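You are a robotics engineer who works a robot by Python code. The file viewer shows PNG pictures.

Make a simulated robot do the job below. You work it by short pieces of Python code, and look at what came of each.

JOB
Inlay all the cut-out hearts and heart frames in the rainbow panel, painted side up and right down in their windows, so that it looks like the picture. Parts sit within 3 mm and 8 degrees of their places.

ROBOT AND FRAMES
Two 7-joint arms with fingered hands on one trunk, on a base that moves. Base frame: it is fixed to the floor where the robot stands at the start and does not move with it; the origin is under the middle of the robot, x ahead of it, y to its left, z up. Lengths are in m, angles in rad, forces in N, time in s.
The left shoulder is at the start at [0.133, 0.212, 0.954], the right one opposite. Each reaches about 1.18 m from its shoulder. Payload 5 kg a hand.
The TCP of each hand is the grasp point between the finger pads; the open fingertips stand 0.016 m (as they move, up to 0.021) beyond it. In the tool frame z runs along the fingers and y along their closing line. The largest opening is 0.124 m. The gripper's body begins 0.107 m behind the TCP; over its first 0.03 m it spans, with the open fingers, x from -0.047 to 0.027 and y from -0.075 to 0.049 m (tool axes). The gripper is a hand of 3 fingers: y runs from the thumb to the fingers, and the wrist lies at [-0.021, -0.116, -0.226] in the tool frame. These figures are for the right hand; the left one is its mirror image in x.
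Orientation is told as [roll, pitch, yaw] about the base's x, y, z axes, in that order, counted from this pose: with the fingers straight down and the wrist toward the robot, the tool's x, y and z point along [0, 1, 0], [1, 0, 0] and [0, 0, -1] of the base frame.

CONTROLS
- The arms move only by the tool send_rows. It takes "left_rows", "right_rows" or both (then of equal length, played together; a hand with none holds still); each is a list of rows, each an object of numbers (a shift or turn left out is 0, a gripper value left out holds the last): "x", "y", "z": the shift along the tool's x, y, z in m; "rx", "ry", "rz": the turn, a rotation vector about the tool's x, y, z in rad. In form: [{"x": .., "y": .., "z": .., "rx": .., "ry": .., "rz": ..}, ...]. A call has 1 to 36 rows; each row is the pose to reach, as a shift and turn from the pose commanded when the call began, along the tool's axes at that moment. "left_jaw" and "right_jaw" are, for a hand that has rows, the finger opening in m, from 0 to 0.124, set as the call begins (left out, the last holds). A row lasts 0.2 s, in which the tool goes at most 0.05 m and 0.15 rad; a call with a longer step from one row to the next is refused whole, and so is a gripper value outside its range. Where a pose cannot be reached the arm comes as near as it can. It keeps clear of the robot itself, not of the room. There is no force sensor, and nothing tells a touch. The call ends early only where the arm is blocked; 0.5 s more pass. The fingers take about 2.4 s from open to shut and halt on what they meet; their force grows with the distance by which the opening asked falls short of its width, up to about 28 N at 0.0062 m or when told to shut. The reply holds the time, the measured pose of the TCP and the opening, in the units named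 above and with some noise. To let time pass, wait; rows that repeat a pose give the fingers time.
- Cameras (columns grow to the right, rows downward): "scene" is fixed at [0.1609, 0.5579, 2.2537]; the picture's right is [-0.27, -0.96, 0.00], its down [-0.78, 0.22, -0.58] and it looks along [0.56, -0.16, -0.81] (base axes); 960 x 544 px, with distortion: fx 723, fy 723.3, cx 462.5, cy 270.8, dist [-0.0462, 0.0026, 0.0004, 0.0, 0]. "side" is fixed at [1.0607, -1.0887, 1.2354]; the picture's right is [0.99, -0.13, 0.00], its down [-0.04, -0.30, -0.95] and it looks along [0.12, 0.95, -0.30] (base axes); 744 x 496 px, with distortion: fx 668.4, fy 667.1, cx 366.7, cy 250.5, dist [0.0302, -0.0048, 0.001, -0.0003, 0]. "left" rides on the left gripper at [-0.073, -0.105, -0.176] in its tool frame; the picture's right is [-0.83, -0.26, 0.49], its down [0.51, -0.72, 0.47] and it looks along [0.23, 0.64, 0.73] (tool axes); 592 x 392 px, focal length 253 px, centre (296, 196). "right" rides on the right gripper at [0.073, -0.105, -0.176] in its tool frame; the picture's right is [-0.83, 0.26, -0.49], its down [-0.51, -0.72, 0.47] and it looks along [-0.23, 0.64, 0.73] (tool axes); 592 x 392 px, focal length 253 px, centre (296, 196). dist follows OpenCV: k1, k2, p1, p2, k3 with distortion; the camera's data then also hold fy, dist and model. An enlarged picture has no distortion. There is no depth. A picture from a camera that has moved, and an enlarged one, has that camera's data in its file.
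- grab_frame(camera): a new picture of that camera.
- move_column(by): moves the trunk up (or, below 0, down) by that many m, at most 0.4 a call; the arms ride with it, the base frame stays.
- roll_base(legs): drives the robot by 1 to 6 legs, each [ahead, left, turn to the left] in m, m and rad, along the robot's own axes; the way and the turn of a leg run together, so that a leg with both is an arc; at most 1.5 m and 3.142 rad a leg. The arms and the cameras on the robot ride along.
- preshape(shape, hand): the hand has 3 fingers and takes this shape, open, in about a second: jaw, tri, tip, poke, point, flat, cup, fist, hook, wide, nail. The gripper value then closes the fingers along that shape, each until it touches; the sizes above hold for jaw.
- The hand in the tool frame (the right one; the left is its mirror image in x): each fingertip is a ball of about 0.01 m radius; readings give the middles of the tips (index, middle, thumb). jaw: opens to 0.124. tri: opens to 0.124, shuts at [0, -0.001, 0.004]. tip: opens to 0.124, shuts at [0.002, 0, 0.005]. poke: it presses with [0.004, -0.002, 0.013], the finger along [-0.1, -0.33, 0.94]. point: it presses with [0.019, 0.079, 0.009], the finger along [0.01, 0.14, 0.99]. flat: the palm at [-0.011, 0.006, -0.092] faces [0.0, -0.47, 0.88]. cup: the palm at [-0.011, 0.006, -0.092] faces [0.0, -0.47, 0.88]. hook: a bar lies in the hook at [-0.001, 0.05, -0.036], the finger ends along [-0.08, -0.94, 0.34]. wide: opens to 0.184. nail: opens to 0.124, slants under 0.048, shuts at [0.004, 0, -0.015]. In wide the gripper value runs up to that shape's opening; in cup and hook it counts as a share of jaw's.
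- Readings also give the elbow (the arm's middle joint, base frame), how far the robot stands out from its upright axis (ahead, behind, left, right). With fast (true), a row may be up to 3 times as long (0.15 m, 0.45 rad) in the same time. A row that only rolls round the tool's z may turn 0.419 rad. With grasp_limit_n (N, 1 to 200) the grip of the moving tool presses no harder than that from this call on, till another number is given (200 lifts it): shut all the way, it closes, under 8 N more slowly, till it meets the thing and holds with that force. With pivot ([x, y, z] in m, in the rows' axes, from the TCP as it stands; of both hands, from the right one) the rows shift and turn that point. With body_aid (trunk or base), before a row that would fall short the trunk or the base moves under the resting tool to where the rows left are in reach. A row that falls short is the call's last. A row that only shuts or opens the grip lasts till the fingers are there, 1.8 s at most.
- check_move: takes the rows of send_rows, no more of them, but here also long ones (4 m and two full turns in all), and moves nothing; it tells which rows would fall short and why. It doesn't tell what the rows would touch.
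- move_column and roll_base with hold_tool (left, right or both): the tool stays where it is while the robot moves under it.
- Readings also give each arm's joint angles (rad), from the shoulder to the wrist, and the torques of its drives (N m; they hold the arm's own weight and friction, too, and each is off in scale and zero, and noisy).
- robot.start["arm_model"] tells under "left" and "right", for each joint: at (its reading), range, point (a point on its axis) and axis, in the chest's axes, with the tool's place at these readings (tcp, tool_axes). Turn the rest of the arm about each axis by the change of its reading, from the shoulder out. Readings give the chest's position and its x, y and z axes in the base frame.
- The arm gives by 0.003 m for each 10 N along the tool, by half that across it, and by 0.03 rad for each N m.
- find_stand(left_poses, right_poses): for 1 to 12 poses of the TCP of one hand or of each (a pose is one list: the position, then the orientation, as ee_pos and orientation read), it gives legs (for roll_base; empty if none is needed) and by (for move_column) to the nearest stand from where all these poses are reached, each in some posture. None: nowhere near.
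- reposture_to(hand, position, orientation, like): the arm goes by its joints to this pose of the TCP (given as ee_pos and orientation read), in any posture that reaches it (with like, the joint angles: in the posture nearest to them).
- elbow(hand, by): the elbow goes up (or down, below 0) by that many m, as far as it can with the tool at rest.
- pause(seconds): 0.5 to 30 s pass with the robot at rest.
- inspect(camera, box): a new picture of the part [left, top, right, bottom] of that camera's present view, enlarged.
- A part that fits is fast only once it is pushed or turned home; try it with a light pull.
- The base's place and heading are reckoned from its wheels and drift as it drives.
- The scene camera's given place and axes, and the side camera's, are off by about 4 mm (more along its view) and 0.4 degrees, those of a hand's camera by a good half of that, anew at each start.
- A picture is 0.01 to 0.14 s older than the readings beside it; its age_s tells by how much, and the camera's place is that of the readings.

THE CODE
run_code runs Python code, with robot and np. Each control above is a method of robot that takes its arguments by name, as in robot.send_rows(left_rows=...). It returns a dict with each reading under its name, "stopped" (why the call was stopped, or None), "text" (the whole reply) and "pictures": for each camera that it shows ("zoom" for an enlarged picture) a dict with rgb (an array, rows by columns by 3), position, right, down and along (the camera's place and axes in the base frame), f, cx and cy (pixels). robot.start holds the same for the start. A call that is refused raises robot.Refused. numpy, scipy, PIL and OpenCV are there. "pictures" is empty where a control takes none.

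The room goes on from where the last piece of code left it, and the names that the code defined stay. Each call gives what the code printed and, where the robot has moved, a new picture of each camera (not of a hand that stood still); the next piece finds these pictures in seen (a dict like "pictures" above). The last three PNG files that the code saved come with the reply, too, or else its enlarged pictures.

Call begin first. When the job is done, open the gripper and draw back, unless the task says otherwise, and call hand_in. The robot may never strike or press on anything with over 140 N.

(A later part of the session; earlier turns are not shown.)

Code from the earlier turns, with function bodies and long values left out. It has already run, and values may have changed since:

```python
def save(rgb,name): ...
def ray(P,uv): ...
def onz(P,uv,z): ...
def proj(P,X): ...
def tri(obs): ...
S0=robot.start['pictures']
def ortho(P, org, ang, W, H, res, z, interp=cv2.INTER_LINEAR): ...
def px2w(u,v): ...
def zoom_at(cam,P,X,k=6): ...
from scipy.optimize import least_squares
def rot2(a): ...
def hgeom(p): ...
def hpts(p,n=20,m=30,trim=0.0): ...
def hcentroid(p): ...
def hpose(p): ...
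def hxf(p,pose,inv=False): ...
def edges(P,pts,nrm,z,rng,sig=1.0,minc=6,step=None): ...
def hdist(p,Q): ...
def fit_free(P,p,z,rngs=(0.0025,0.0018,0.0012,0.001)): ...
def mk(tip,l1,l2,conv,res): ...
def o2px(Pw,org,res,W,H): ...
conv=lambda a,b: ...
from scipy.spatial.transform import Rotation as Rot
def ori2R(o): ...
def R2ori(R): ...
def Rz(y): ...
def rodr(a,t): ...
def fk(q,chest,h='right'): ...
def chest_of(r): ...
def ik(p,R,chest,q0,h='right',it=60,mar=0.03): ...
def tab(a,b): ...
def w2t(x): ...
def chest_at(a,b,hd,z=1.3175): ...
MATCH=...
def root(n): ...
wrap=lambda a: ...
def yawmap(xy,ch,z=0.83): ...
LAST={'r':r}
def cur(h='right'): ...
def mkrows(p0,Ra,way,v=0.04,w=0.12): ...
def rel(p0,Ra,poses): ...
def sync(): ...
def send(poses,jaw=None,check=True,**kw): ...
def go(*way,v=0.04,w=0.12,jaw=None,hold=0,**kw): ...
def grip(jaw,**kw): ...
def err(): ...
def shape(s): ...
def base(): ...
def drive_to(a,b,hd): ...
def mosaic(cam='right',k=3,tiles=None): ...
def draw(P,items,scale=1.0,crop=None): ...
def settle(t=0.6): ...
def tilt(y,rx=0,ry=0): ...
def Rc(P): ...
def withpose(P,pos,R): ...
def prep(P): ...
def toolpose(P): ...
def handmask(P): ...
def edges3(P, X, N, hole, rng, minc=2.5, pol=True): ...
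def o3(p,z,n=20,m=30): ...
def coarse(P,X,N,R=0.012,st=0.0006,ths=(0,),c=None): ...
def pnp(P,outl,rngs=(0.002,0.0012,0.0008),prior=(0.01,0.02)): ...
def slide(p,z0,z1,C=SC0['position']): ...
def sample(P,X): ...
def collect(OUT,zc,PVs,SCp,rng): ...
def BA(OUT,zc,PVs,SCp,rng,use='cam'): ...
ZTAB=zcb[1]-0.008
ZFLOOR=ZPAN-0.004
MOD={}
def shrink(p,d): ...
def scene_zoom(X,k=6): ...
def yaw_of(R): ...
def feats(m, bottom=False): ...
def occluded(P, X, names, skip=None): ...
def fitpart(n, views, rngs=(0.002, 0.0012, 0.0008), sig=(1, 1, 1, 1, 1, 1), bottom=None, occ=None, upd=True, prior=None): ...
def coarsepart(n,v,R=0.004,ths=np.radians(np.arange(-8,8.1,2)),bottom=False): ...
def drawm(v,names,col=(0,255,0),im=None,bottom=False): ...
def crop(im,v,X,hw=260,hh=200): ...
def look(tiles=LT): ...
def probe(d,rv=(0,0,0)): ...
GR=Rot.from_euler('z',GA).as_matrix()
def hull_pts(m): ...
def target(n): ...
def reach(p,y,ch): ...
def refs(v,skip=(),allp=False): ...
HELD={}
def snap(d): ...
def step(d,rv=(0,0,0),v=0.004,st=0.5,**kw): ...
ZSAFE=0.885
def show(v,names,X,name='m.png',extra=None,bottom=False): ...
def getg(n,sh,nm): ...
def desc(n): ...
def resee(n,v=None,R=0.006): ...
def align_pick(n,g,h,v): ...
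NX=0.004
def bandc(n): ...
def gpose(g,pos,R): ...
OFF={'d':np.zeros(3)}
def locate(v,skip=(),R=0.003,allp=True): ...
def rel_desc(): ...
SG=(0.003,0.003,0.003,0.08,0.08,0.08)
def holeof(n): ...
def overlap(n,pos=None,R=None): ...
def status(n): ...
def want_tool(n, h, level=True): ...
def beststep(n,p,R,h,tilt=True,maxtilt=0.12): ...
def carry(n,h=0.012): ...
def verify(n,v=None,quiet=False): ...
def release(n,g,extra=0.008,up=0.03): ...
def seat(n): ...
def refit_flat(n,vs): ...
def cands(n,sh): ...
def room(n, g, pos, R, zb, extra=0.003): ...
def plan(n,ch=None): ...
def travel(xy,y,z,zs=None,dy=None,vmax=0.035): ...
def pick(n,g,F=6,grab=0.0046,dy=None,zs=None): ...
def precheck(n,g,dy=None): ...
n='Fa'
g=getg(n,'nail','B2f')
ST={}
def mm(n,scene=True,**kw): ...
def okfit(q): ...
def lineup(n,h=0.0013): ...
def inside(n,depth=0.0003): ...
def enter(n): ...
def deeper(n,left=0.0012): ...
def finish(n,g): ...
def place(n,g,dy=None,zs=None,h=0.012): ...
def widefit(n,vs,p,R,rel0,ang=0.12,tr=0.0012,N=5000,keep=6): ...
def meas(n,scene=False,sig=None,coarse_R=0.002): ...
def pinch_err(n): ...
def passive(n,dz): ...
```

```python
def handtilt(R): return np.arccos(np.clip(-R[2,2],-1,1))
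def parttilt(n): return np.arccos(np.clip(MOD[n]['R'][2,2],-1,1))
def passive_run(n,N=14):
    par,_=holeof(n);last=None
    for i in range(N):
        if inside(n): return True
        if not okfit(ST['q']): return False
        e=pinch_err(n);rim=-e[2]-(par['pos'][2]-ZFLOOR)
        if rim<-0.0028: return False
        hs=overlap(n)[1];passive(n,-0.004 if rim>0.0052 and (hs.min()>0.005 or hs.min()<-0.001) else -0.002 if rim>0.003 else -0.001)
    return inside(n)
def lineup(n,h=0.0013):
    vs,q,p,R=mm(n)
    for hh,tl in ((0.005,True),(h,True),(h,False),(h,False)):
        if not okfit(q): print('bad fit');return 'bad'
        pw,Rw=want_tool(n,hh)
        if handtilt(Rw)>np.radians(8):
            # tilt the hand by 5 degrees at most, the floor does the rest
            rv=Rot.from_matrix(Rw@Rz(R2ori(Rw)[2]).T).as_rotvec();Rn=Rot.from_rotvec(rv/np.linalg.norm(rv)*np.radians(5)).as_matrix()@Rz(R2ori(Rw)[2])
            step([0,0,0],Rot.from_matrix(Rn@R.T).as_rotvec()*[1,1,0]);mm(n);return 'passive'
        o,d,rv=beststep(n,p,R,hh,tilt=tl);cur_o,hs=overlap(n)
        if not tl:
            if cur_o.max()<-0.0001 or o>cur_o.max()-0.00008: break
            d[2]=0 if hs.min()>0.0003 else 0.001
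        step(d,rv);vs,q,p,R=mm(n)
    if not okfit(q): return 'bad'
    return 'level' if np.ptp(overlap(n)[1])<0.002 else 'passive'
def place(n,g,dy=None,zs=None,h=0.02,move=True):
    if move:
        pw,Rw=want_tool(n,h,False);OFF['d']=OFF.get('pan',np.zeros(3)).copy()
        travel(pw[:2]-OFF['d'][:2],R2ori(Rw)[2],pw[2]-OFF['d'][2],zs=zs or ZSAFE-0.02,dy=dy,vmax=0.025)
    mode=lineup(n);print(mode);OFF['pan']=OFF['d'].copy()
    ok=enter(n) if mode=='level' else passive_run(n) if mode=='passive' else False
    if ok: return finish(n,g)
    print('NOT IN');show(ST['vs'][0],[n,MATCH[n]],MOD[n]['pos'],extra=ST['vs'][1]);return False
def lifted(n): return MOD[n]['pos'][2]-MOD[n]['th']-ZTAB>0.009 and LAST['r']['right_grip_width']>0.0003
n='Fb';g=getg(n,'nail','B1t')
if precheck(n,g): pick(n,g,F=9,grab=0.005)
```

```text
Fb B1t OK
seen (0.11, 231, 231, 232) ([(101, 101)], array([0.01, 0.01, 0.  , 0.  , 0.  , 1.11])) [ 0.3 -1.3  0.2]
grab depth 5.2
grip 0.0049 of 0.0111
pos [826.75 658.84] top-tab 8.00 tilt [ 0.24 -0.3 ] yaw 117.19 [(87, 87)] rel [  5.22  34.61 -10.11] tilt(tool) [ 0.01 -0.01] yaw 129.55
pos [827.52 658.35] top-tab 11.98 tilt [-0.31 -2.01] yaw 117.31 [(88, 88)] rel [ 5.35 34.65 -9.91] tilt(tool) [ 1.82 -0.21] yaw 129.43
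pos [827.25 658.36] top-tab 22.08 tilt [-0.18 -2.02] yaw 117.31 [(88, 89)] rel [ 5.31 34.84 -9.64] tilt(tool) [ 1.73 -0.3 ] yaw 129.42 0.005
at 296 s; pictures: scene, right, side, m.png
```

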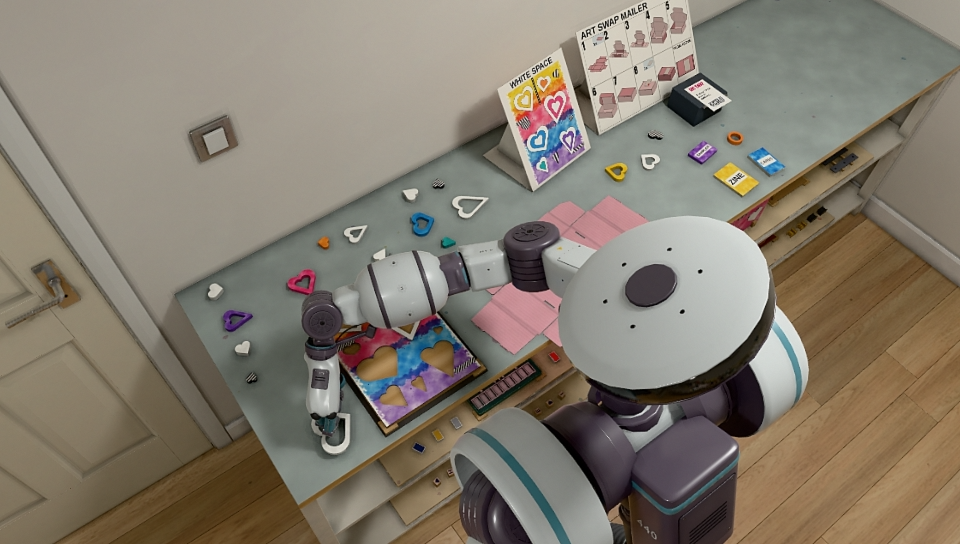

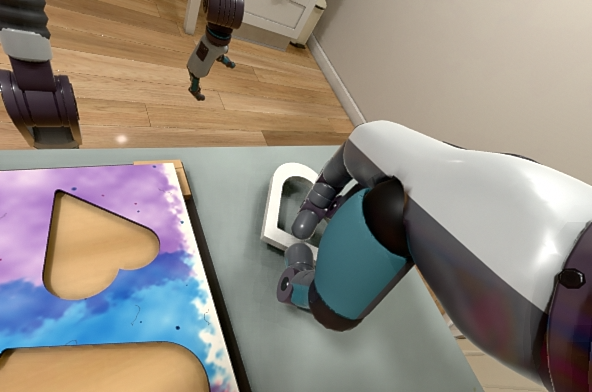

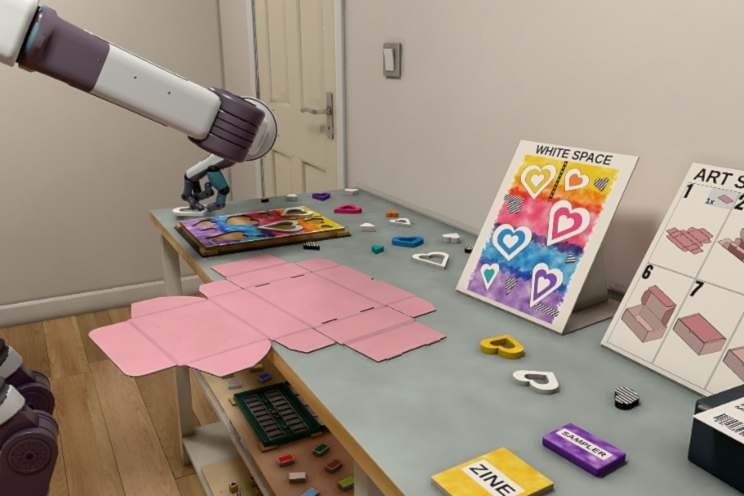

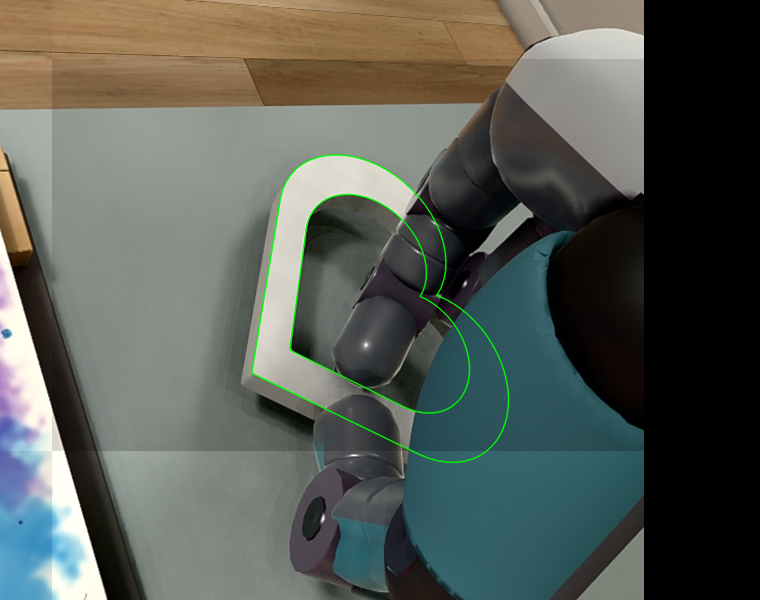

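```python
place(n,g)
```

```text
dxy(grid) [ 1.11 -0.95] dyaw 1.46 tilt [-8.  -0.6] | overlap 0.87 | bottom over rim 14.65..26.92 | over floor 24.16 [(86, 90), (114, 158)] (494, 497) | rel [ 6.7 33.9 -9.8] [ 8.1 -0.4]
dxy(grid) [1.21 0.17] dyaw 1.31 tilt [-3.4 -0.1] | overlap 1.09 | bottom over rim 18.42..23.73 | over floor 24.82 [(89, 90), (129, 174)] (473, 477) | rel [ 6.7 33.9 -9.9] [ 8.4 -0.4]
passive
dxy(grid) [ 0.   -0.34] dyaw -0.12 tilt [-3.5 -0.1] | overlap -0.04 | bottom over rim 14.01..19.46 | over floor 20.47 [(88, 90), (128, 176)] (486, 489) | rel [ 6.7 34.  -9.7] [ 8.5 -0.4]
   pinch to go [  0.48   0.36 -20.51]
dxy(grid) [ 0.04 -0.45] dyaw -0.12 tilt [-3.5 -0.1] | overlap 0.07 | bottom over rim 10.09..15.53 | over floor 16.54 [(87, 90), (134, 177)] (462, 470) | rel [ 6.7 34.  -9.8] [ 8.5 -0.4]
   pinch to go [  0.44   0.46 -16.6 ]
dxy(grid) [ 2.68 -0.61] dyaw -6.10 tilt [-3.9 -8.7] | overlap 4.18 | bottom over rim 6.49..21.46 | over floor 17.90 [(79, 85), (129, 172)] (450, 456) | rel [  4.5  32.7 -15. ] [ 8.6 -9.1]
   pinch to go [  0.97   1.23 -12.67]
dxy(grid) [-2.94 -0.16] dyaw 5.70 tilt [-4.4 -3.9] | overlap 4.46 | bottom over rim 1.66..9.75 | over floor 9.95 [(89, 92), (142, 183)] (377, 396) | rel [  7.   33.6 -10.9] [ 9.6 -3.8]
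   pinch to go [ 0.09  0.19 -8.07]
dxy(grid) [0.57 0.88] dyaw 0.53 tilt [-5.  -3.4] | overlap 0.63 | bottom over rim -0.20..8.18 | over floor 8.18 [(91, 92), (139, 185)] (387, 390) | rel [  7.   33.6 -10.9] [ 9.9 -3.7]
   pinch to go [-0.32 -0.55 -6.35]
dxy(grid) [ 0.72 -0.08] dyaw 0.04 tilt [-5.  -3.3] | overlap 0.15 | bottom over rim -1.21..7.12 | over floor 7.15 [(92, 92), (137, 182)] (388, 391) | rel [  7.   33.6 -10.9] [ 9.8 -3.7]
   pinch to go [-0.17  0.42 -5.33]
dxy(grid) [1.76 0.28] dyaw -1.93 tilt [-5.1 -0.9] | overlap 2.01 | bottom over rim -2.56..4.90 | over floor 4.72 [(91, 91), (135, 179)] (386, 389) | rel [ 5.9 34.3 -9.5] [10.  -1.2]
   pinch to go [ 0.07 -0.12 -4.28]
dxy(grid) [1.32 0.2 ] dyaw -0.84 tilt [-5.2 -0.6] | overlap 1.15 | bottom over rim -4.08..3.57 | over floor 3.32 [(90, 90), (139, 179)] (385, 387) | rel [ 5.7 34.4 -9.4] [10.  -0.9]
   pinch to go [-0.14 -0.09 -3.07]
dxy(grid) [0.52 0.21] dyaw -0.10 tilt [-4.  -0.9] | overlap 0.09 | bottom over rim -3.99..1.84 | over floor 2.57 [(89, 90), (140, 179)] (365, 368) | rel [ 5.5 34.3 -9.7] [ 8.9 -1.1]
   pinch to go [ 0.04 -0.1  -2.17]
dxy(grid) [0.31 0.18] dyaw -0.11 tilt [-2.3 -0.6] | overlap -0.08 | bottom over rim -4.01..-0.56 | over floor 1.54 [(89, 89), (144, 181)] (353, 354) | rel [ 5.5 34.3 -9.6] [ 7.3 -0.8]
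   pinch to go [ 0.04 -0.11 -1.26]
Fb dxy(grid) [-0.05 -0.01] dyaw 0.51 tilt [-0.  -0.1] | overlap -0.22 | bottom over rim -3.99..-3.89 | over floor 0.06 [(98, 98), (163, 187)] [0.03 0.03 0.07 1.43 1.95 1.24] (0.09, 393, 397, 407)
SEATED dxy(grid) [-0.05 -0.  ] dyaw 0.49 tilt [ 0. -0.] | overlap -0.23 | bottom over rim -4.00..-4.00 | over floor 0.00
at 326 s; pictures: scene, right, side, m.png
```

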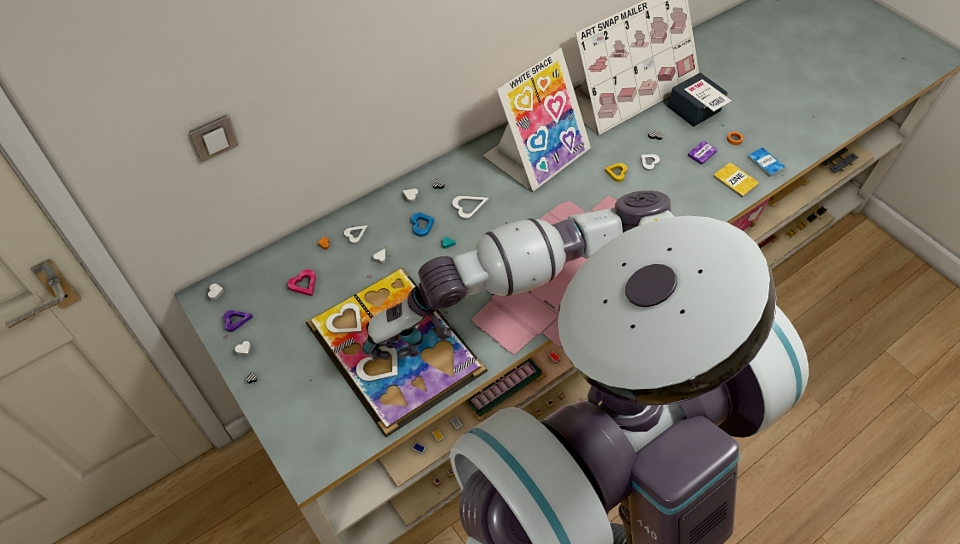

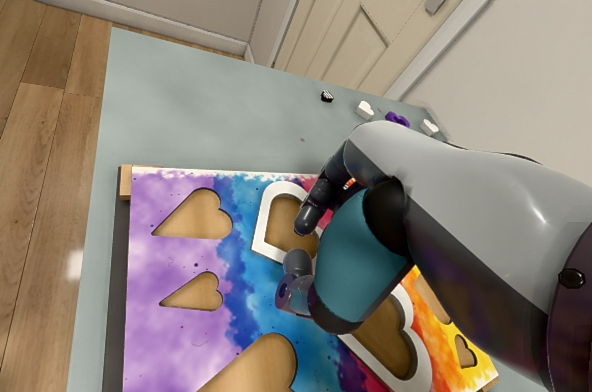

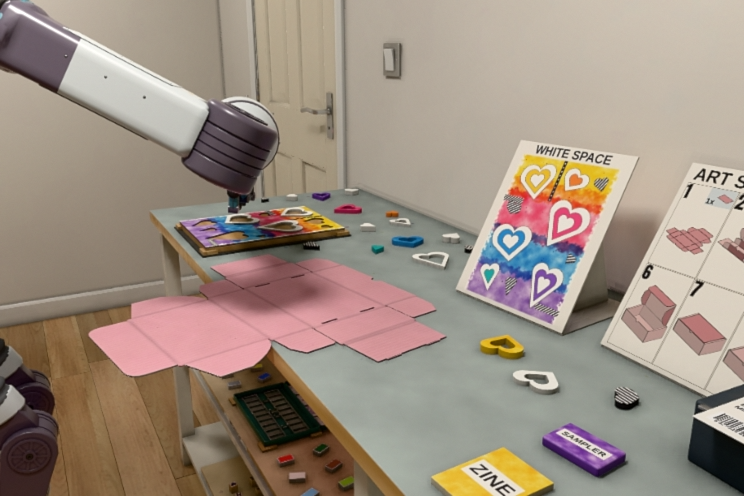

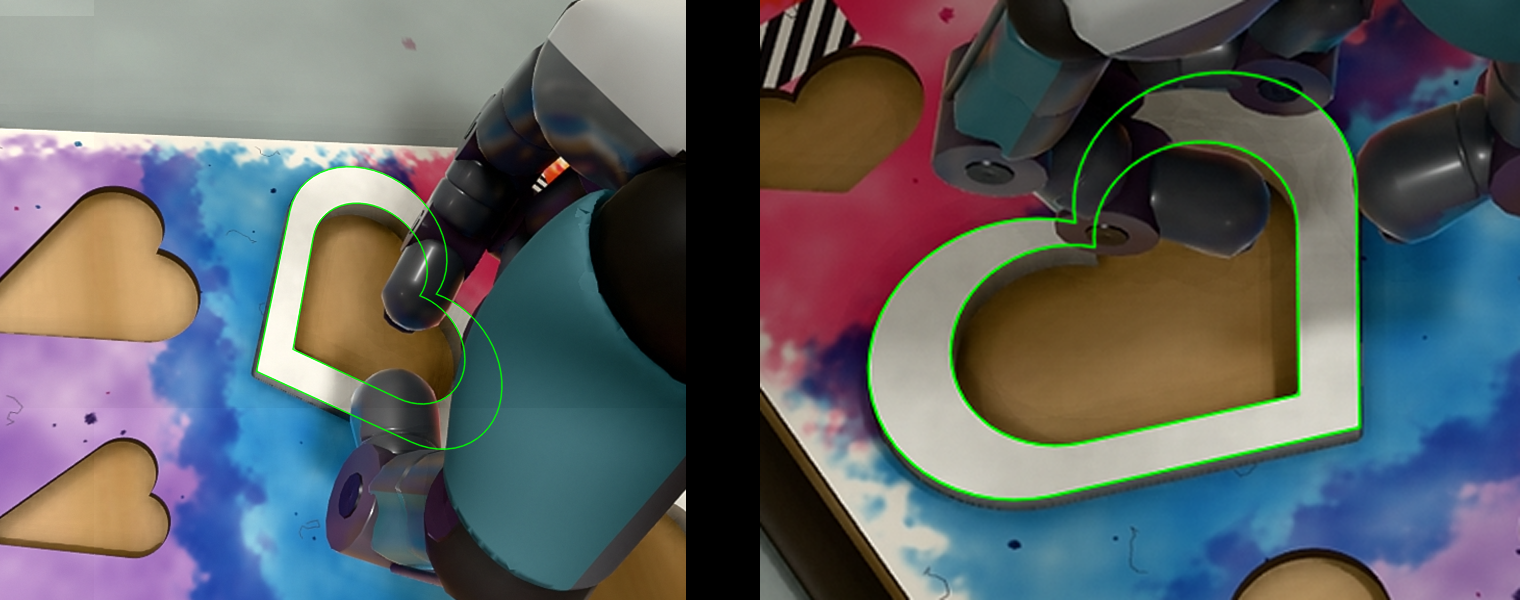

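```python
n='Forange';g=getg(n,'nail','B2f');OFF['d']=np.array([0.0007,0.0045,0.0007])
if precheck(n,g): pick(n,g,F=7,grab=0.005)
z=zoom_at('side',S0['side'],MOD[n]['pos'],6);save(z['rgb'],'s.png')
```

```text
Forange B2f OK
seen (0.1, 280, 285, 300) ([(90, 91)], array([ 0.01, -0.  , -0.  ,  0.  ,  0.  , -2.09])) [0.1 5.5 0.1]
grab depth 4.6
grip 0.0028 of 0.0102
pos [1384.29 -319.77] top-tab 7.69 tilt [ 0.46 -0.57] yaw -146.72 [(60, 67)] rel [  1.64 -20.83  -9.23] tilt(tool) [-0.68  0.1 ] yaw -132.33
pos [1384.12 -319.82] top-tab 12.58 tilt [0.91 0.01] yaw -146.62 [(59, 69)] rel [  1.6  -20.88  -9.27] tilt(tool) [-0.05  0.46] yaw -132.44
pos [1383.17 -317.44] top-tab 22.51 tilt [-5.91  0.68] yaw -144.50 [(48, 67)] rel [  3.74 -22.04  -9.02] tilt(tool) [-0.48 -6.41] yaw -134.57 0.0027
at 346 s; pictures: scene, right, side, m.png, s.png
```

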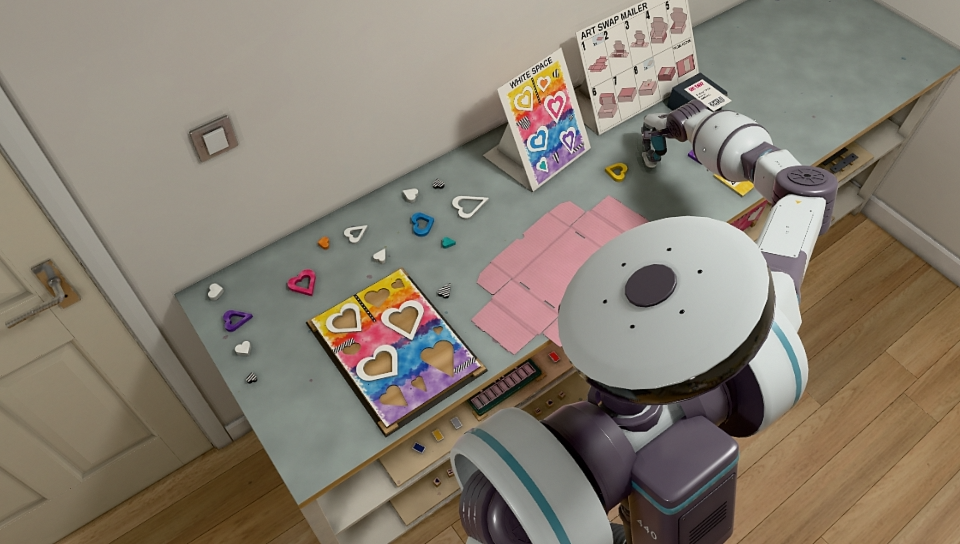

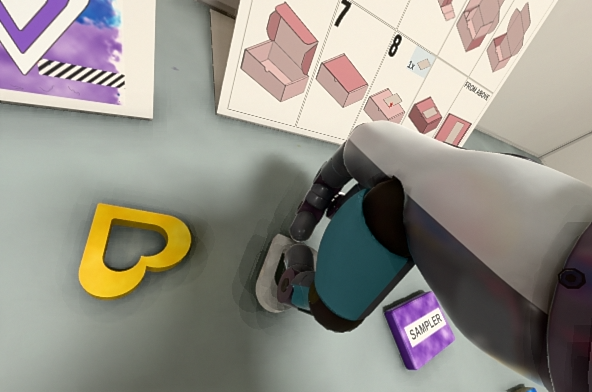

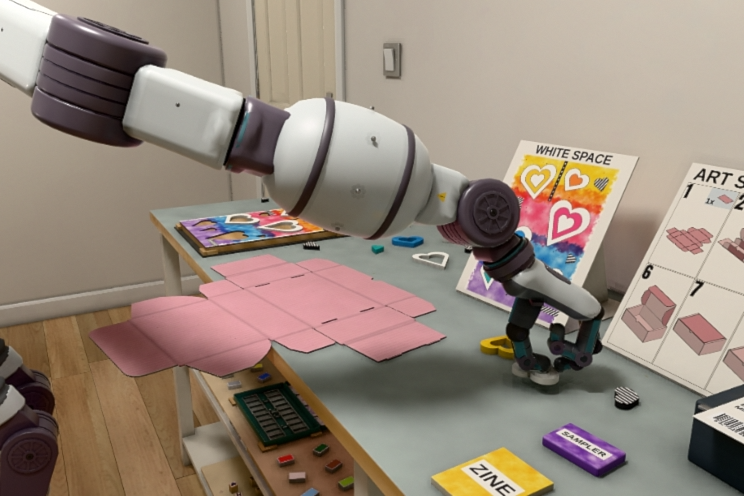

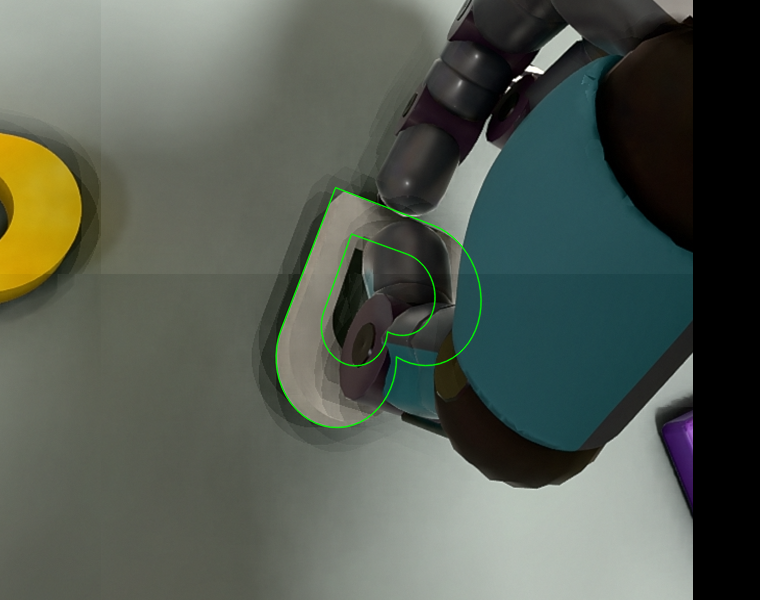

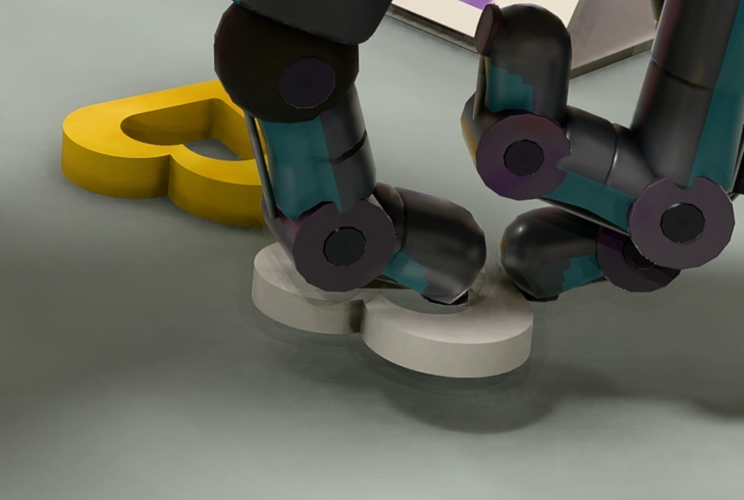

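```python
import inspect as _insp
def fitpart(n,views,rngs=(0.002,0.0012,0.0008),sig=(1,1,1,1,1,1),bottom=None,occ=None,upd=True,prior=None):
    m=MOD[n];bottom=(n.startswith('st') or n==HELD.get('n')) if bottom is None else bottom
    p0,Ra=(m['pos'].copy(),m['R'].copy()) if prior is None else prior
    x=np.r_[m['pos']-p0,Rot.from_matrix(m['R']@Ra.T).as_rotvec()];F=feats(m,bottom);sig=np.array(sig,float)
    occ=[k for k in MOD if not MOD[k]['win']] if occ is None else occ
    par=MOD[MATCH[n]] if n in MATCH else None
    rim=par['pos'][2] if par is not None and np.linalg.norm(par['pos'][:2]-m['pos'][:2])<0.02 else -1
    def pose(x): return p0+x[:3],Rot.from_rotvec(x[3:]).as_matrix()@Ra
    for rng in rngs:
        p,R=pose(x);L=[];NN=[];D=[];C=[];W=[];VI=[];BB=[]
        for vi,v in enumerate(views):
            for X,N,h,b in F:
                Xw,Nw=X@R.T+p,N@R.T
                off,ok,uv,ppm,g=edges3(v,Xw,Nw,h,rng,pol=not b,minc=v.get('minc',1.8))
                if b:
                    dv=v['position']-Xw;ok&=((dv*Nw).sum(1)/np.linalg.norm(dv,axis=1)>0.15)&(Xw[:,2]>rim+0.002)
                ok&=~occluded(v,Xw,occ,n)
                if ok.any(): L.append(X[ok]);NN.append(N[ok]);D.append(ray(v,uv[ok]));C.append(np.tile(v['position'],(ok.sum(),1)));W.append(ppm[ok]*(0.6 if b else 1)*v.get('w',1));VI.append(np.full(ok.sum(),vi))
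        if not L: return None
        L,NN,D,C,W,VI=[np.concatenate(a) for a in (L,NN,D,C,W,VI)]
        def f(x):
            p,R=pose(x);Cl=(C-p)@R;Dl=D@R;t=(L[:,2]-Cl[:,2])/Dl[:,2]
            e=((Cl+Dl*t[:,None]-L)*NN).sum(1)*1000*W
            return np.r_[np.sign(e)*0.4*np.sqrt(np.log1p((e/0.4)**2)),0.6*x/sig]
        s=least_squares(f,x,x_scale=[1e-3]*3+[0.02]*3);x=s.x
    r=f(x)[:-6];p,R=pose(x)
    if upd: m['pos'],m['R']=p,R
    cov=np.linalg.inv(s.jac.T@s.jac)*0.36
    return dict(pos=p,R=R,x=x,good=[(int((abs(r[VI==i])<0.35).sum()),int((VI==i).sum())) for i in range(len(views))],sd=np.sqrt(np.diag(cov))*1000)
def widefit(n,vs,p,R,rel0,ang=0.12,tr=0.0012,N=4000,keep=6):
    m=MOD[n];F=feats(m,True);rng=np.random.default_rng(int(LAST['r']['time_s']*10))
    X=np.vstack([f[0] for f in F])[::2];Nn=np.vstack([f[1] for f in F])[::2];isb=np.concatenate([np.full(len(f[0]),f[3]) for f in F])[::2]
    piv=np.array([NX,0,-0.008]) if LAST['r']['right_shape']=='nail' else np.array([0,0,0.006]);c0,Ra=rel0
    Xw=p+(c0+X@Ra.T)@R.T;K=[]
    for v in vs:
        dv=v['position']-Xw;K.append(~isb|((dv*(Nn@Ra.T@R.T)).sum(1)>0.15*np.linalg.norm(dv,axis=1)))
    def score(rv,t,w):
        dR=Rot.from_rotvec(rv).as_matrix();Rp=R@dR@Ra;pp=p+((dR@(c0-piv))+piv+t)@R.T;sc=0
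        for v,k,wt in zip(vs,K,(1,0.7,0.5)):
            Y=np.einsum('nij,kj->nki',Rp,X[k])+pp[:,None];Nw=np.einsum('nij,kj->nki',Rp,Nn[k])
            a,o1,_=sample(v,Y+w*Nw);b,o2,_=sample(v,Y-w*Nw);o=o1&o2
            sc=sc+wt*(np.sqrt(np.linalg.norm(a-b,axis=2))*o).sum(1)/(o.sum(1)+0.1*k.sum())
        return sc,pp,Rp
    rv=rng.normal(size=(N,3))*ang*[1,1,0.6];t=rng.normal(size=(N,3))*tr;rv[:N//4]*=0.3;t[:N//4]*=0.3;rv[0]=0;t[0]=0
    for it,(w,s) in enumerate(((0.001,0.25),(0.0007,0.1),(0.0005,0))):
        sc,pp,Rp=score(rv,t,w);i=np.argsort(-sc)
        if s: j=np.repeat(i[:40],60);rv=rv[j]+rng.normal(size=(len(j),3))*ang*s;t=t[j]+rng.normal(size=(len(j),3))*tr*s*1.5
    best=None
    for j in i[:keep*8:8]:
        m['pos'],m['R']=pp[j].copy(),Rp[j].copy();q=fitpart(n,vs,(0.0012,0.0009,0.0007),(0.004,0.004,0.004,0.15,0.15,0.15))
        if q is None: continue
        s=sum(a for a,b in q['good'])+q['good'][0][0]
        if best is None or s>best[0]: best=(s,q)
    q=best[1];m['pos'],m['R']=q['pos'],q['R'];return q
def meas(n,scene=True,sig=None,coarse_R=0.002):
    v=locate(look());p,R=toolpose(v);m=MOD[n]
    if 'rel' in HELD: m['pos']=p+R@HELD['rel'][0];m['R']=R@HELD['rel'][1]
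    rel0=(R.T@(m['pos']-p),R.T@m['R'])
    vs=[v]+([scene_zoom(m['pos'])] if scene else [])
    q=fitpart(n,vs,(0.0015,0.001,0.0007),SG)
    thr=0.55 if n.startswith('st') else 0.8
    if q is None or q['good'][0][0]<thr*q['good'][0][1]:
        q2=widefit(n,vs,p,R,rel0)
        if q is None or sum(a for a,b in q2['good'])>=sum(a for a,b in q['good']): q=q2
        m['pos'],m['R']=q['pos'],q['R']
    HELD['rel']=(R.T@(m['pos']-p),R.T@m['R'])
    return vs,q,p,R
HELD['rel']=(np.array([1.6,-20.88,-9.27])/1000,Rot.from_euler('z',np.radians(-132.4)).as_matrix()@np.diag([1,-1,-1]))
vs,q,p,R=meas(n);print(desc(n),q['good'],rel_desc());show(vs[0],[n],MOD[n]['pos'],extra=vs[1],bottom=True)
```

```text
pos [1383.9  -319.68] top-tab 23.18 tilt [0.65 1.4 ] yaw -146.39 [(60, 87), (133, 192)] rel [  1.64 -20.97  -9.68] tilt(tool) [ 1.26 -0.04] yaw -132.66
at 346 s; pictures: m.png
```

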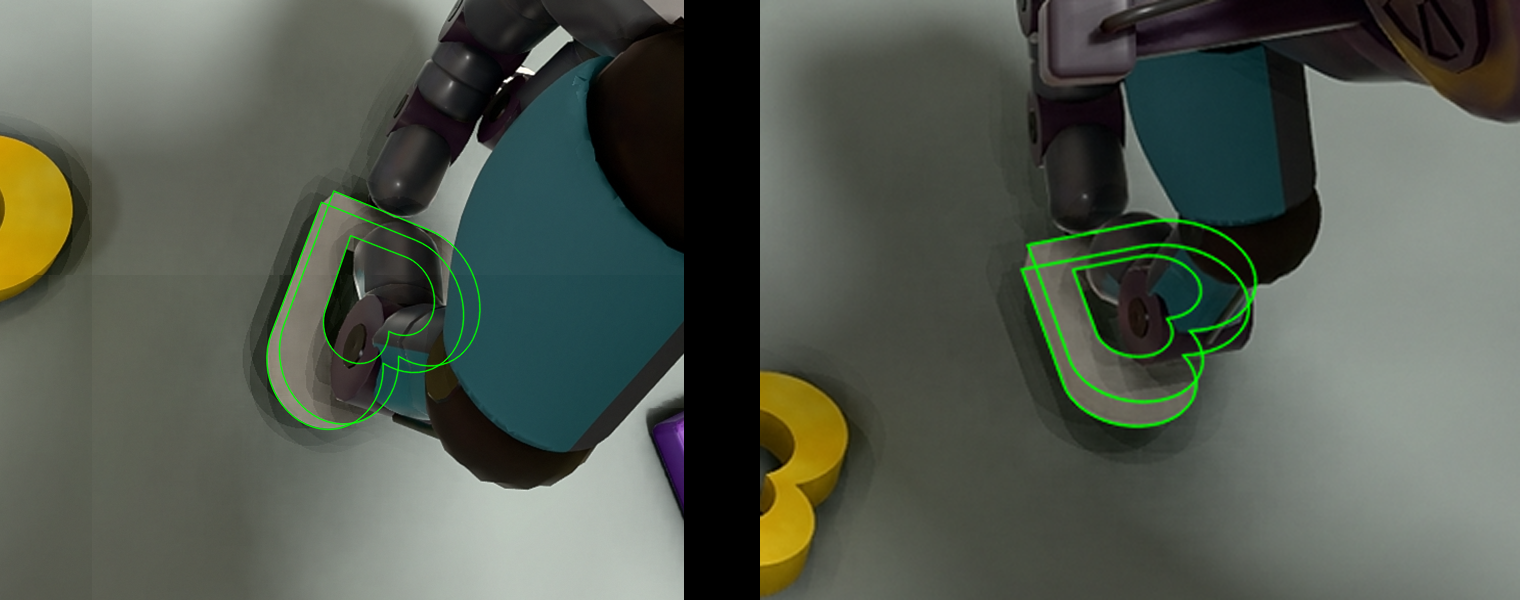

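```python
place(n,g)
```

```text
dxy(grid) [-0.7   0.78] dyaw -0.94 tilt [-2.3 -6.2] | overlap 0.71 | bottom over rim 16.31..22.69 | over floor 23.26 [(81, 92), (145, 215)] (1003, 1021) | rel [  2.4 -21.   -8.2] [ 6.5 -1.8]
dxy(grid) [ 0.36 -0.84] dyaw -0.11 tilt [-0.4 -0.1] | overlap 0.50 | bottom over rim 5.09..5.44 | over floor 9.28 [(85, 93), (152, 211)] (992, 1022) | rel [  2.4 -21.   -8.1] [ 6.4 -1.7]
dxy(grid) [0.26 0.39] dyaw -0.11 tilt [0.4 0. ] | overlap 0.04 | bottom over rim 0.36..0.76 | over floor 4.55 [(70, 78), (114, 168)] (948, 974) | rel [  2.4 -21.   -7.9] [ 6.  -1.9]
level
dxy(grid) [0.41 0.3 ] dyaw -0.26 tilt [-0.3  0.1] | overlap 0.10 | bottom over rim -1.62..-1.35 | over floor 2.51 [(70, 77), (112, 168)] (948, 979) | rel [  2.5 -21.   -8.2] [ 6.4 -1.3]
dxy(grid) [0.53 0.25] dyaw -0.33 tilt [-0.6 -0.4] | overlap 0.18 | bottom over rim -2.99..-2.34 | over floor 1.34 [(71, 77), (121, 168)] (950, 979) | rel [  2.5 -21.   -8.2] [ 7.  -1.3]
Forange dxy(grid) [0.38 0.23] dyaw -0.56 tilt [0.1 0.1] | overlap 0.10 | bottom over rim -4.12..-3.98 | over floor -0.04 [(100, 102), (174, 190)] [0.03 0.02 0.05 3.27 2.63 2.07] (0.11, 985, 1002, 1020)
SEATED dxy(grid) [0.38 0.25] dyaw -0.53 tilt [0. 0.] | overlap 0.10 | bottom over rim -4.00..-4.00 | over floor -0.00
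at 367 s; pictures: scene, right, side, m.png
```

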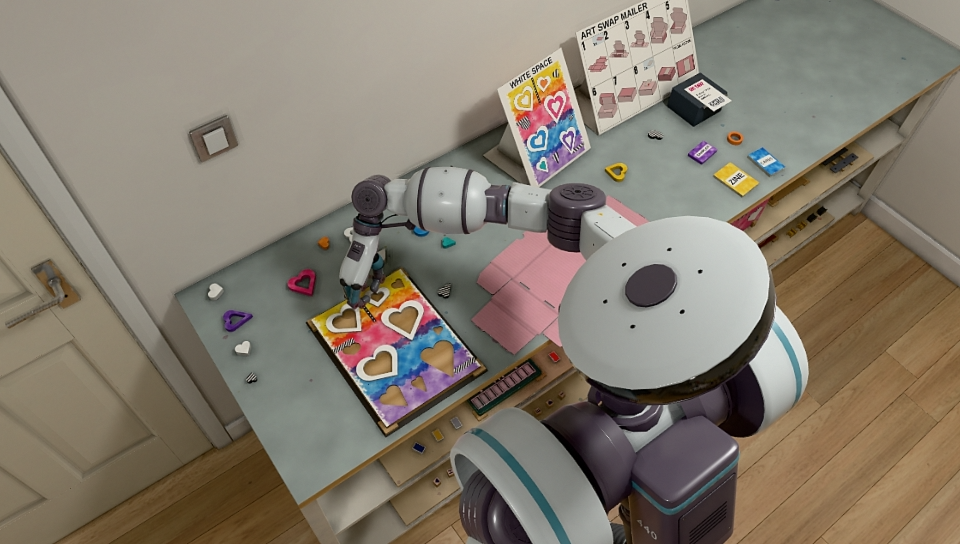

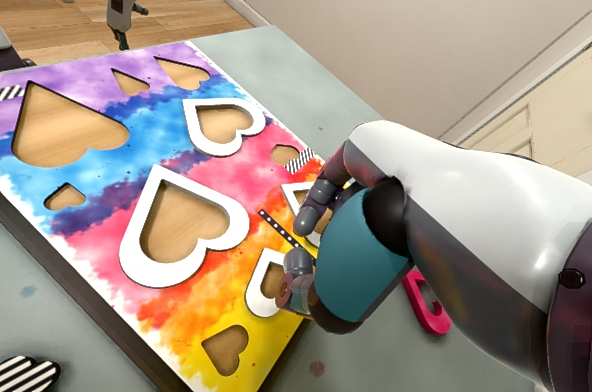

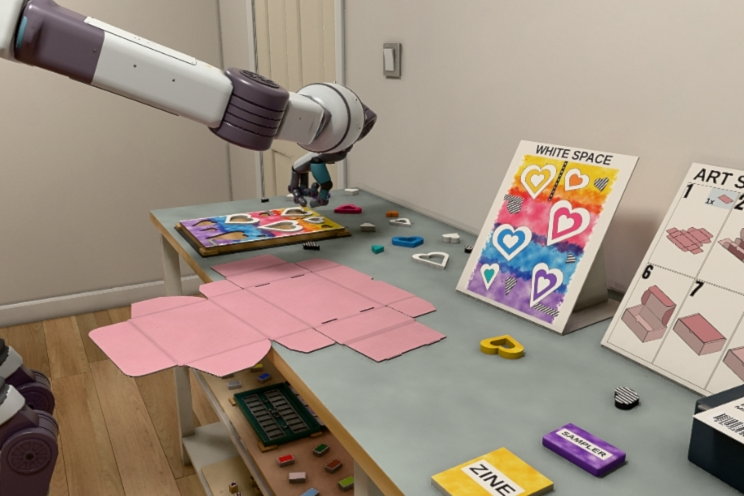

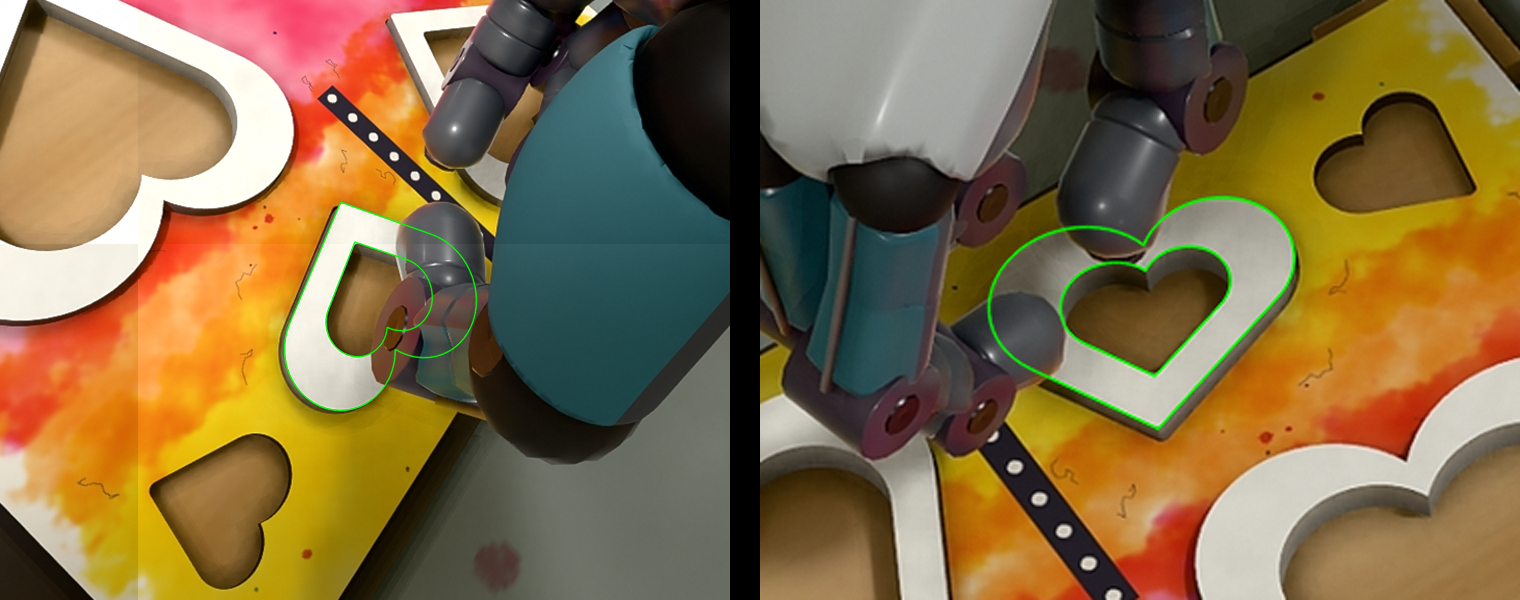

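```python
def do(n,nm,F=7,grab=0.005,off=None,dy=None):
    global g
    g=getg(n,'nail',nm)
    if off is not None: OFF['d']=np.array(off)
    if not precheck(n,g,dy): return False
    pick(n,g,F=F,grab=grab)
    if not lifted(n) or parttilt(n)>0.3: print('NOT LIFTED');return False
    return place(n,g,dy=dy)
n='yellow';do(n,'B2f',off=[0.0001,0.005,0.0002])
```

```text
yellow B2f OK
seen (0.14, 83, 103, 124) ([(82, 105)], array([-0.01,  0.  ,  0.  , -0.  ,  0.  , -0.21])) [-0.8  4.  -0.3]
grab depth 4.6
grip 0.0022 of 0.0083
Traceback (most recent call last):
  File "code52", line 7, in do
    pick(n,g,F=F,grab=grab)
    ~~~~^^^^^^^^^^^^^^^^^^^
  File "code39", line 66, in pick
    HELD['n']=n;vs,q,p,R=meas(n,sig=SG);print(desc(n),q['good'],rel_desc())
                         ~~~~^^^^^^^^^^
  File "code50", line 58, in meas
    v=locate(look());p,R=toolpose(v);m=MOD[n]
  File "code33", line 7, in locate
    o=refs(v0,skip,allp);X=np.vstack([a[0] for a in o]);N=np.vstack([a[1] for a in o]);st=max(1,len(X)//250);X,N=X[::st],N[::st]
                           ~~~~~~~~~^^^^^^^^^^^^^^^^^^^
ValueError: need at least one array to concatenate
at 384 s; pictures: scene, right, side, 1474_zoom.png, 1475_zoom.png, 1476_zoom.png
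```

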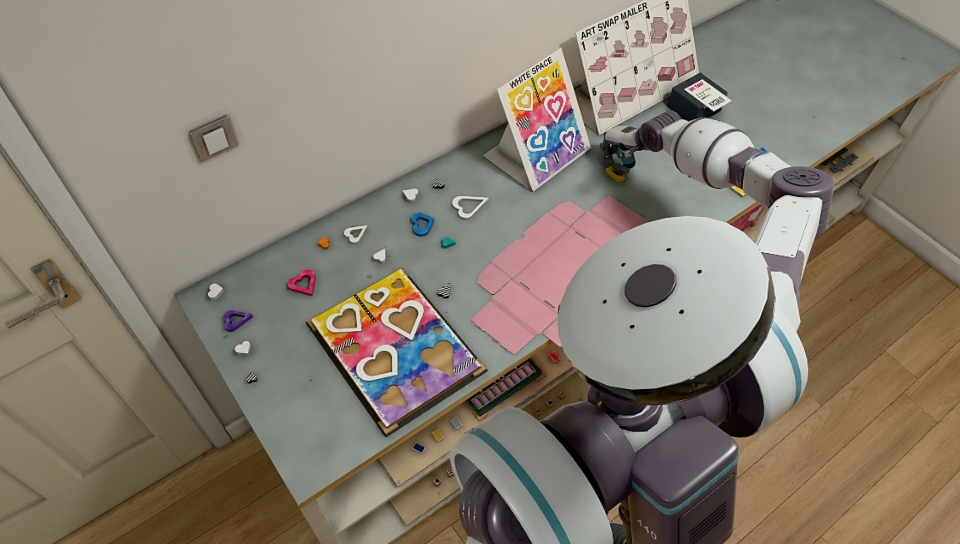

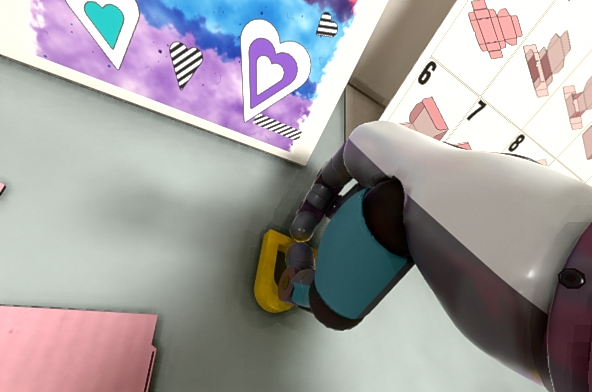

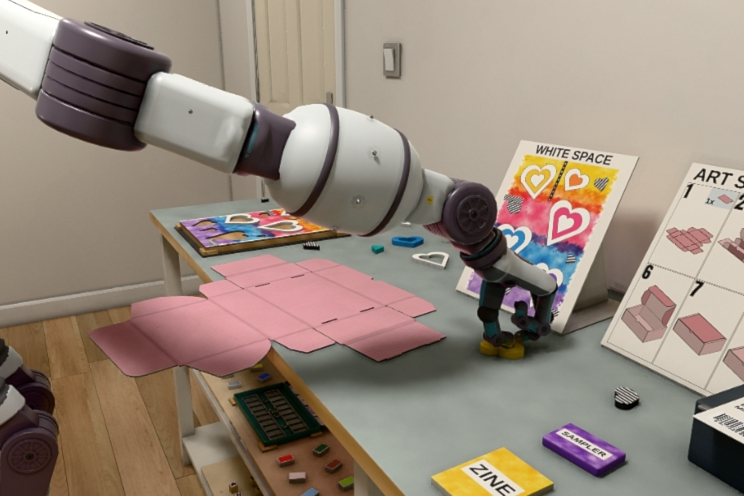

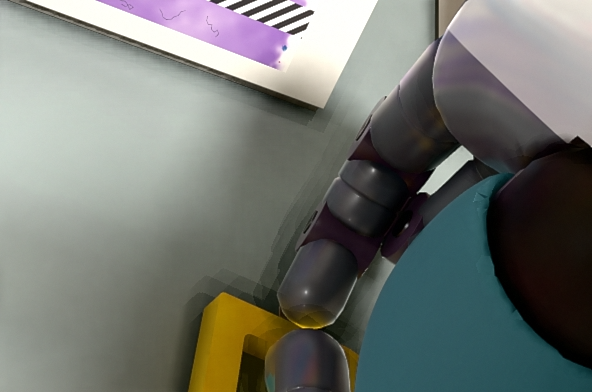

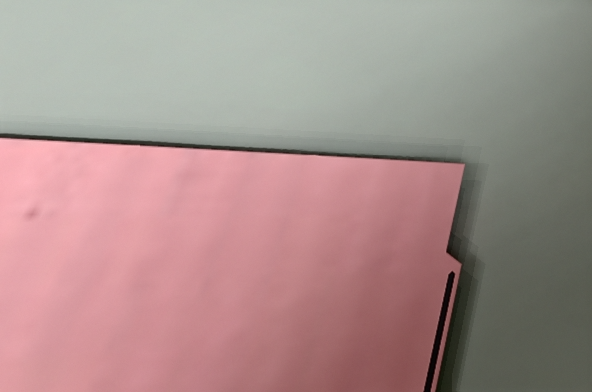

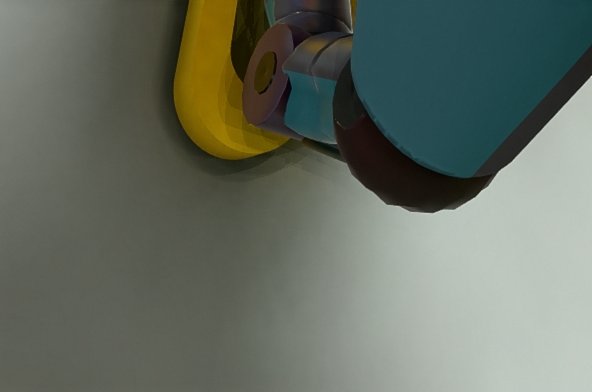

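```python
def locate(v,skip=(),R=0.003,allp=True):
    best=None
    for d0,RR in ((OFF['d'],R),(OFF['d']*[0,0,1],0.009)):
        v0=withpose(v,v['position']+d0,Rc(v))
        o=refs(v0,skip,allp)
        if sum(len(a[0]) for a in o)<40:
            if best is not None: break
            v0['fit']=(0,0,0,0);return v0
        X=np.vstack([a[0] for a in o]);N=np.vstack([a[1] for a in o]);st=max(1,len(X)//250);X,N=X[::st],N[::st]
        b=coarse(v0,X,N,RR,0.0005);v1=withpose(v0,v0['position']-b[1],Rc(v))
        q,x,md,ng,n=pnp(v1,o,(0.0015,0.001,0.0007),prior=(0.0012,0.002));tot=sum(len(a[0]) for a in o);q['fit']=(round(float(md),2),int(ng),n,tot)
        if best is None or ng>best['fit'][1]: best=q
        if ng>0.62*tot: break
    if best['fit'][1]>0.45*best['fit'][3]: OFF['d']=toolpose(best)[0]-v['rep'][0]
    else:
        print('POOR LOCATE',best['fit']);f=best['fit'];best=withpose(v,v['position']+OFF['d'],Rc(v));best['fit']=f
    return best
def liftup(n):
    HELD['n']=n;vs,q,p,R=meas(n);print(desc(n),q['good'],rel_desc())
    step([0,0,0.005],v=0.0025);vs,q,p,R=meas(n);print(desc(n),q['good'],rel_desc())
    step([0,0,0.010],v=0.004);vs,q,p,R=meas(n);print(desc(n),q['good'],rel_desc(),LAST['r']['right_grip_width'])
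    show(vs[0],[n],MOD[n]['pos'],extra=vs[1],bottom=True)
liftup(n)
if lifted(n) and parttilt(n)<0.3: place(n,g)
```

```text
pos [1373.86 -217.73] top-tab 8.45 tilt [-0.34 -0.72] yaw -118.92 [(67, 109), (131, 183)] rel [  1.4  -19.09  -6.74] tilt(tool) [-0.85 -0.64] yaw -140.42
pos [1372.82 -216.35] top-tab 14.55 tilt [-2.23 -0.16] yaw -118.25 [(81, 103), (105, 176)] rel [  1.96 -19.87  -8.36] tilt(tool) [ 0.02 -2.41] yaw -141.10
pos [1374.2  -217.31] top-tab 22.46 tilt [-2.29  0.07] yaw -118.12 [(57, 87), (102, 166)] rel [  1.32 -19.49  -6.64] tilt(tool) [ 0.25 -2.41] yaw -141.23 0.0021
dxy(grid) [ 0.87 -1.2 ] dyaw -1.19 tilt [ 0.9 -5.1] | overlap 1.09 | bottom over rim 20.11..25.20 | over floor 30.31 [(80, 101), (117, 165)] (1153, 1177) | rel [  2.7 -19.9  -8.7] [ 4.9 -1.3]
dxy(grid) [ 0.4  -1.01] dyaw -2.01 tilt [2.5 0. ] | overlap 1.06 | bottom over rim 3.10..5.46 | over floor 12.45 [(81, 116), (77, 176)] (1130, 1165) | rel [  3.2 -20.1  -7.4] [ 5.  -3.8]
dxy(grid) [-0.87  0.04] dyaw 0.93 tilt [ 8.8 -0.4] | overlap 0.23 | bottom over rim -6.63..2.06 | over floor 6.29 [(77, 92), (103, 154)] (1062, 1126) | rel [  2.7 -20.8  -4.2] [  5.3 -12.6]
dxy(grid) [-0.71  1.05] dyaw 2.26 tilt [-0.4 -5.4] | overlap 1.11 | bottom over rim -0.44..5.01 | over floor 10.17 [(55, 83), (102, 136)] (1074, 1145) | rel [  2.5 -20.   -7.9] [ 7.4 -4.4]
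passive
dxy(grid) [0.07 1.1 ] dyaw 0.24 tilt [-2.2 -3.9] | overlap 0.61 | bottom over rim -0.62..3.72 | over floor 9.67 [(59, 93), (103, 136)] (1034, 1125) | rel [  2.4 -19.8  -8.1] [ 5.7 -2.9]
   pinch to go [ 0.3  -0.35 -8.85]
dxy(grid) [0.06 0.91] dyaw 0.29 tilt [-2.2 -2.8] | overlap 0.45 | bottom over rim -1.45..1.87 | over floor 8.35 [(58, 87), (96, 129)] (1032, 1123) | rel [  2.4 -19.8  -7.8] [ 4.6 -2.8]
   pinch to go [ 0.33 -0.33 -7.53]
dxy(grid) [0.03 0.9 ] dyaw -0.20 tilt [-2.4 -3.2] | overlap 0.38 | bottom over rim -2.61..1.13 | over floor 7.40 [(56, 85), (98, 128)] (1023, 1108) | rel [  2.4 -19.8  -7.9] [ 5.  -2.7]
   pinch to go [ 0.38 -0.41 -6.54]
dxy(grid) [-0.   1.1] dyaw -0.29 tilt [-2.2 -4.2] | overlap 0.57 | bottom over rim -3.81..0.84 | over floor 6.62 [(56, 87), (94, 125)] (1026, 1109) | rel [  2.4 -19.8  -8.1] [ 6.  -2.9]
   pinch to go [ 0.37 -0.49 -5.8 ]
dxy(grid) [0.05 1.53] dyaw -0.01 tilt [-2.7 -6.5] | overlap 0.93 | bottom over rim -5.73..1.32 | over floor 5.90 [(65, 89), (95, 122)] (1025, 1104) | rel [  2.6 -19.7  -8.3] [ 8.3 -2.5]
   pinch to go [ 0.4  -0.4  -4.82]
NOT IN
at 408 s; pictures: scene, right, side, m.png
```

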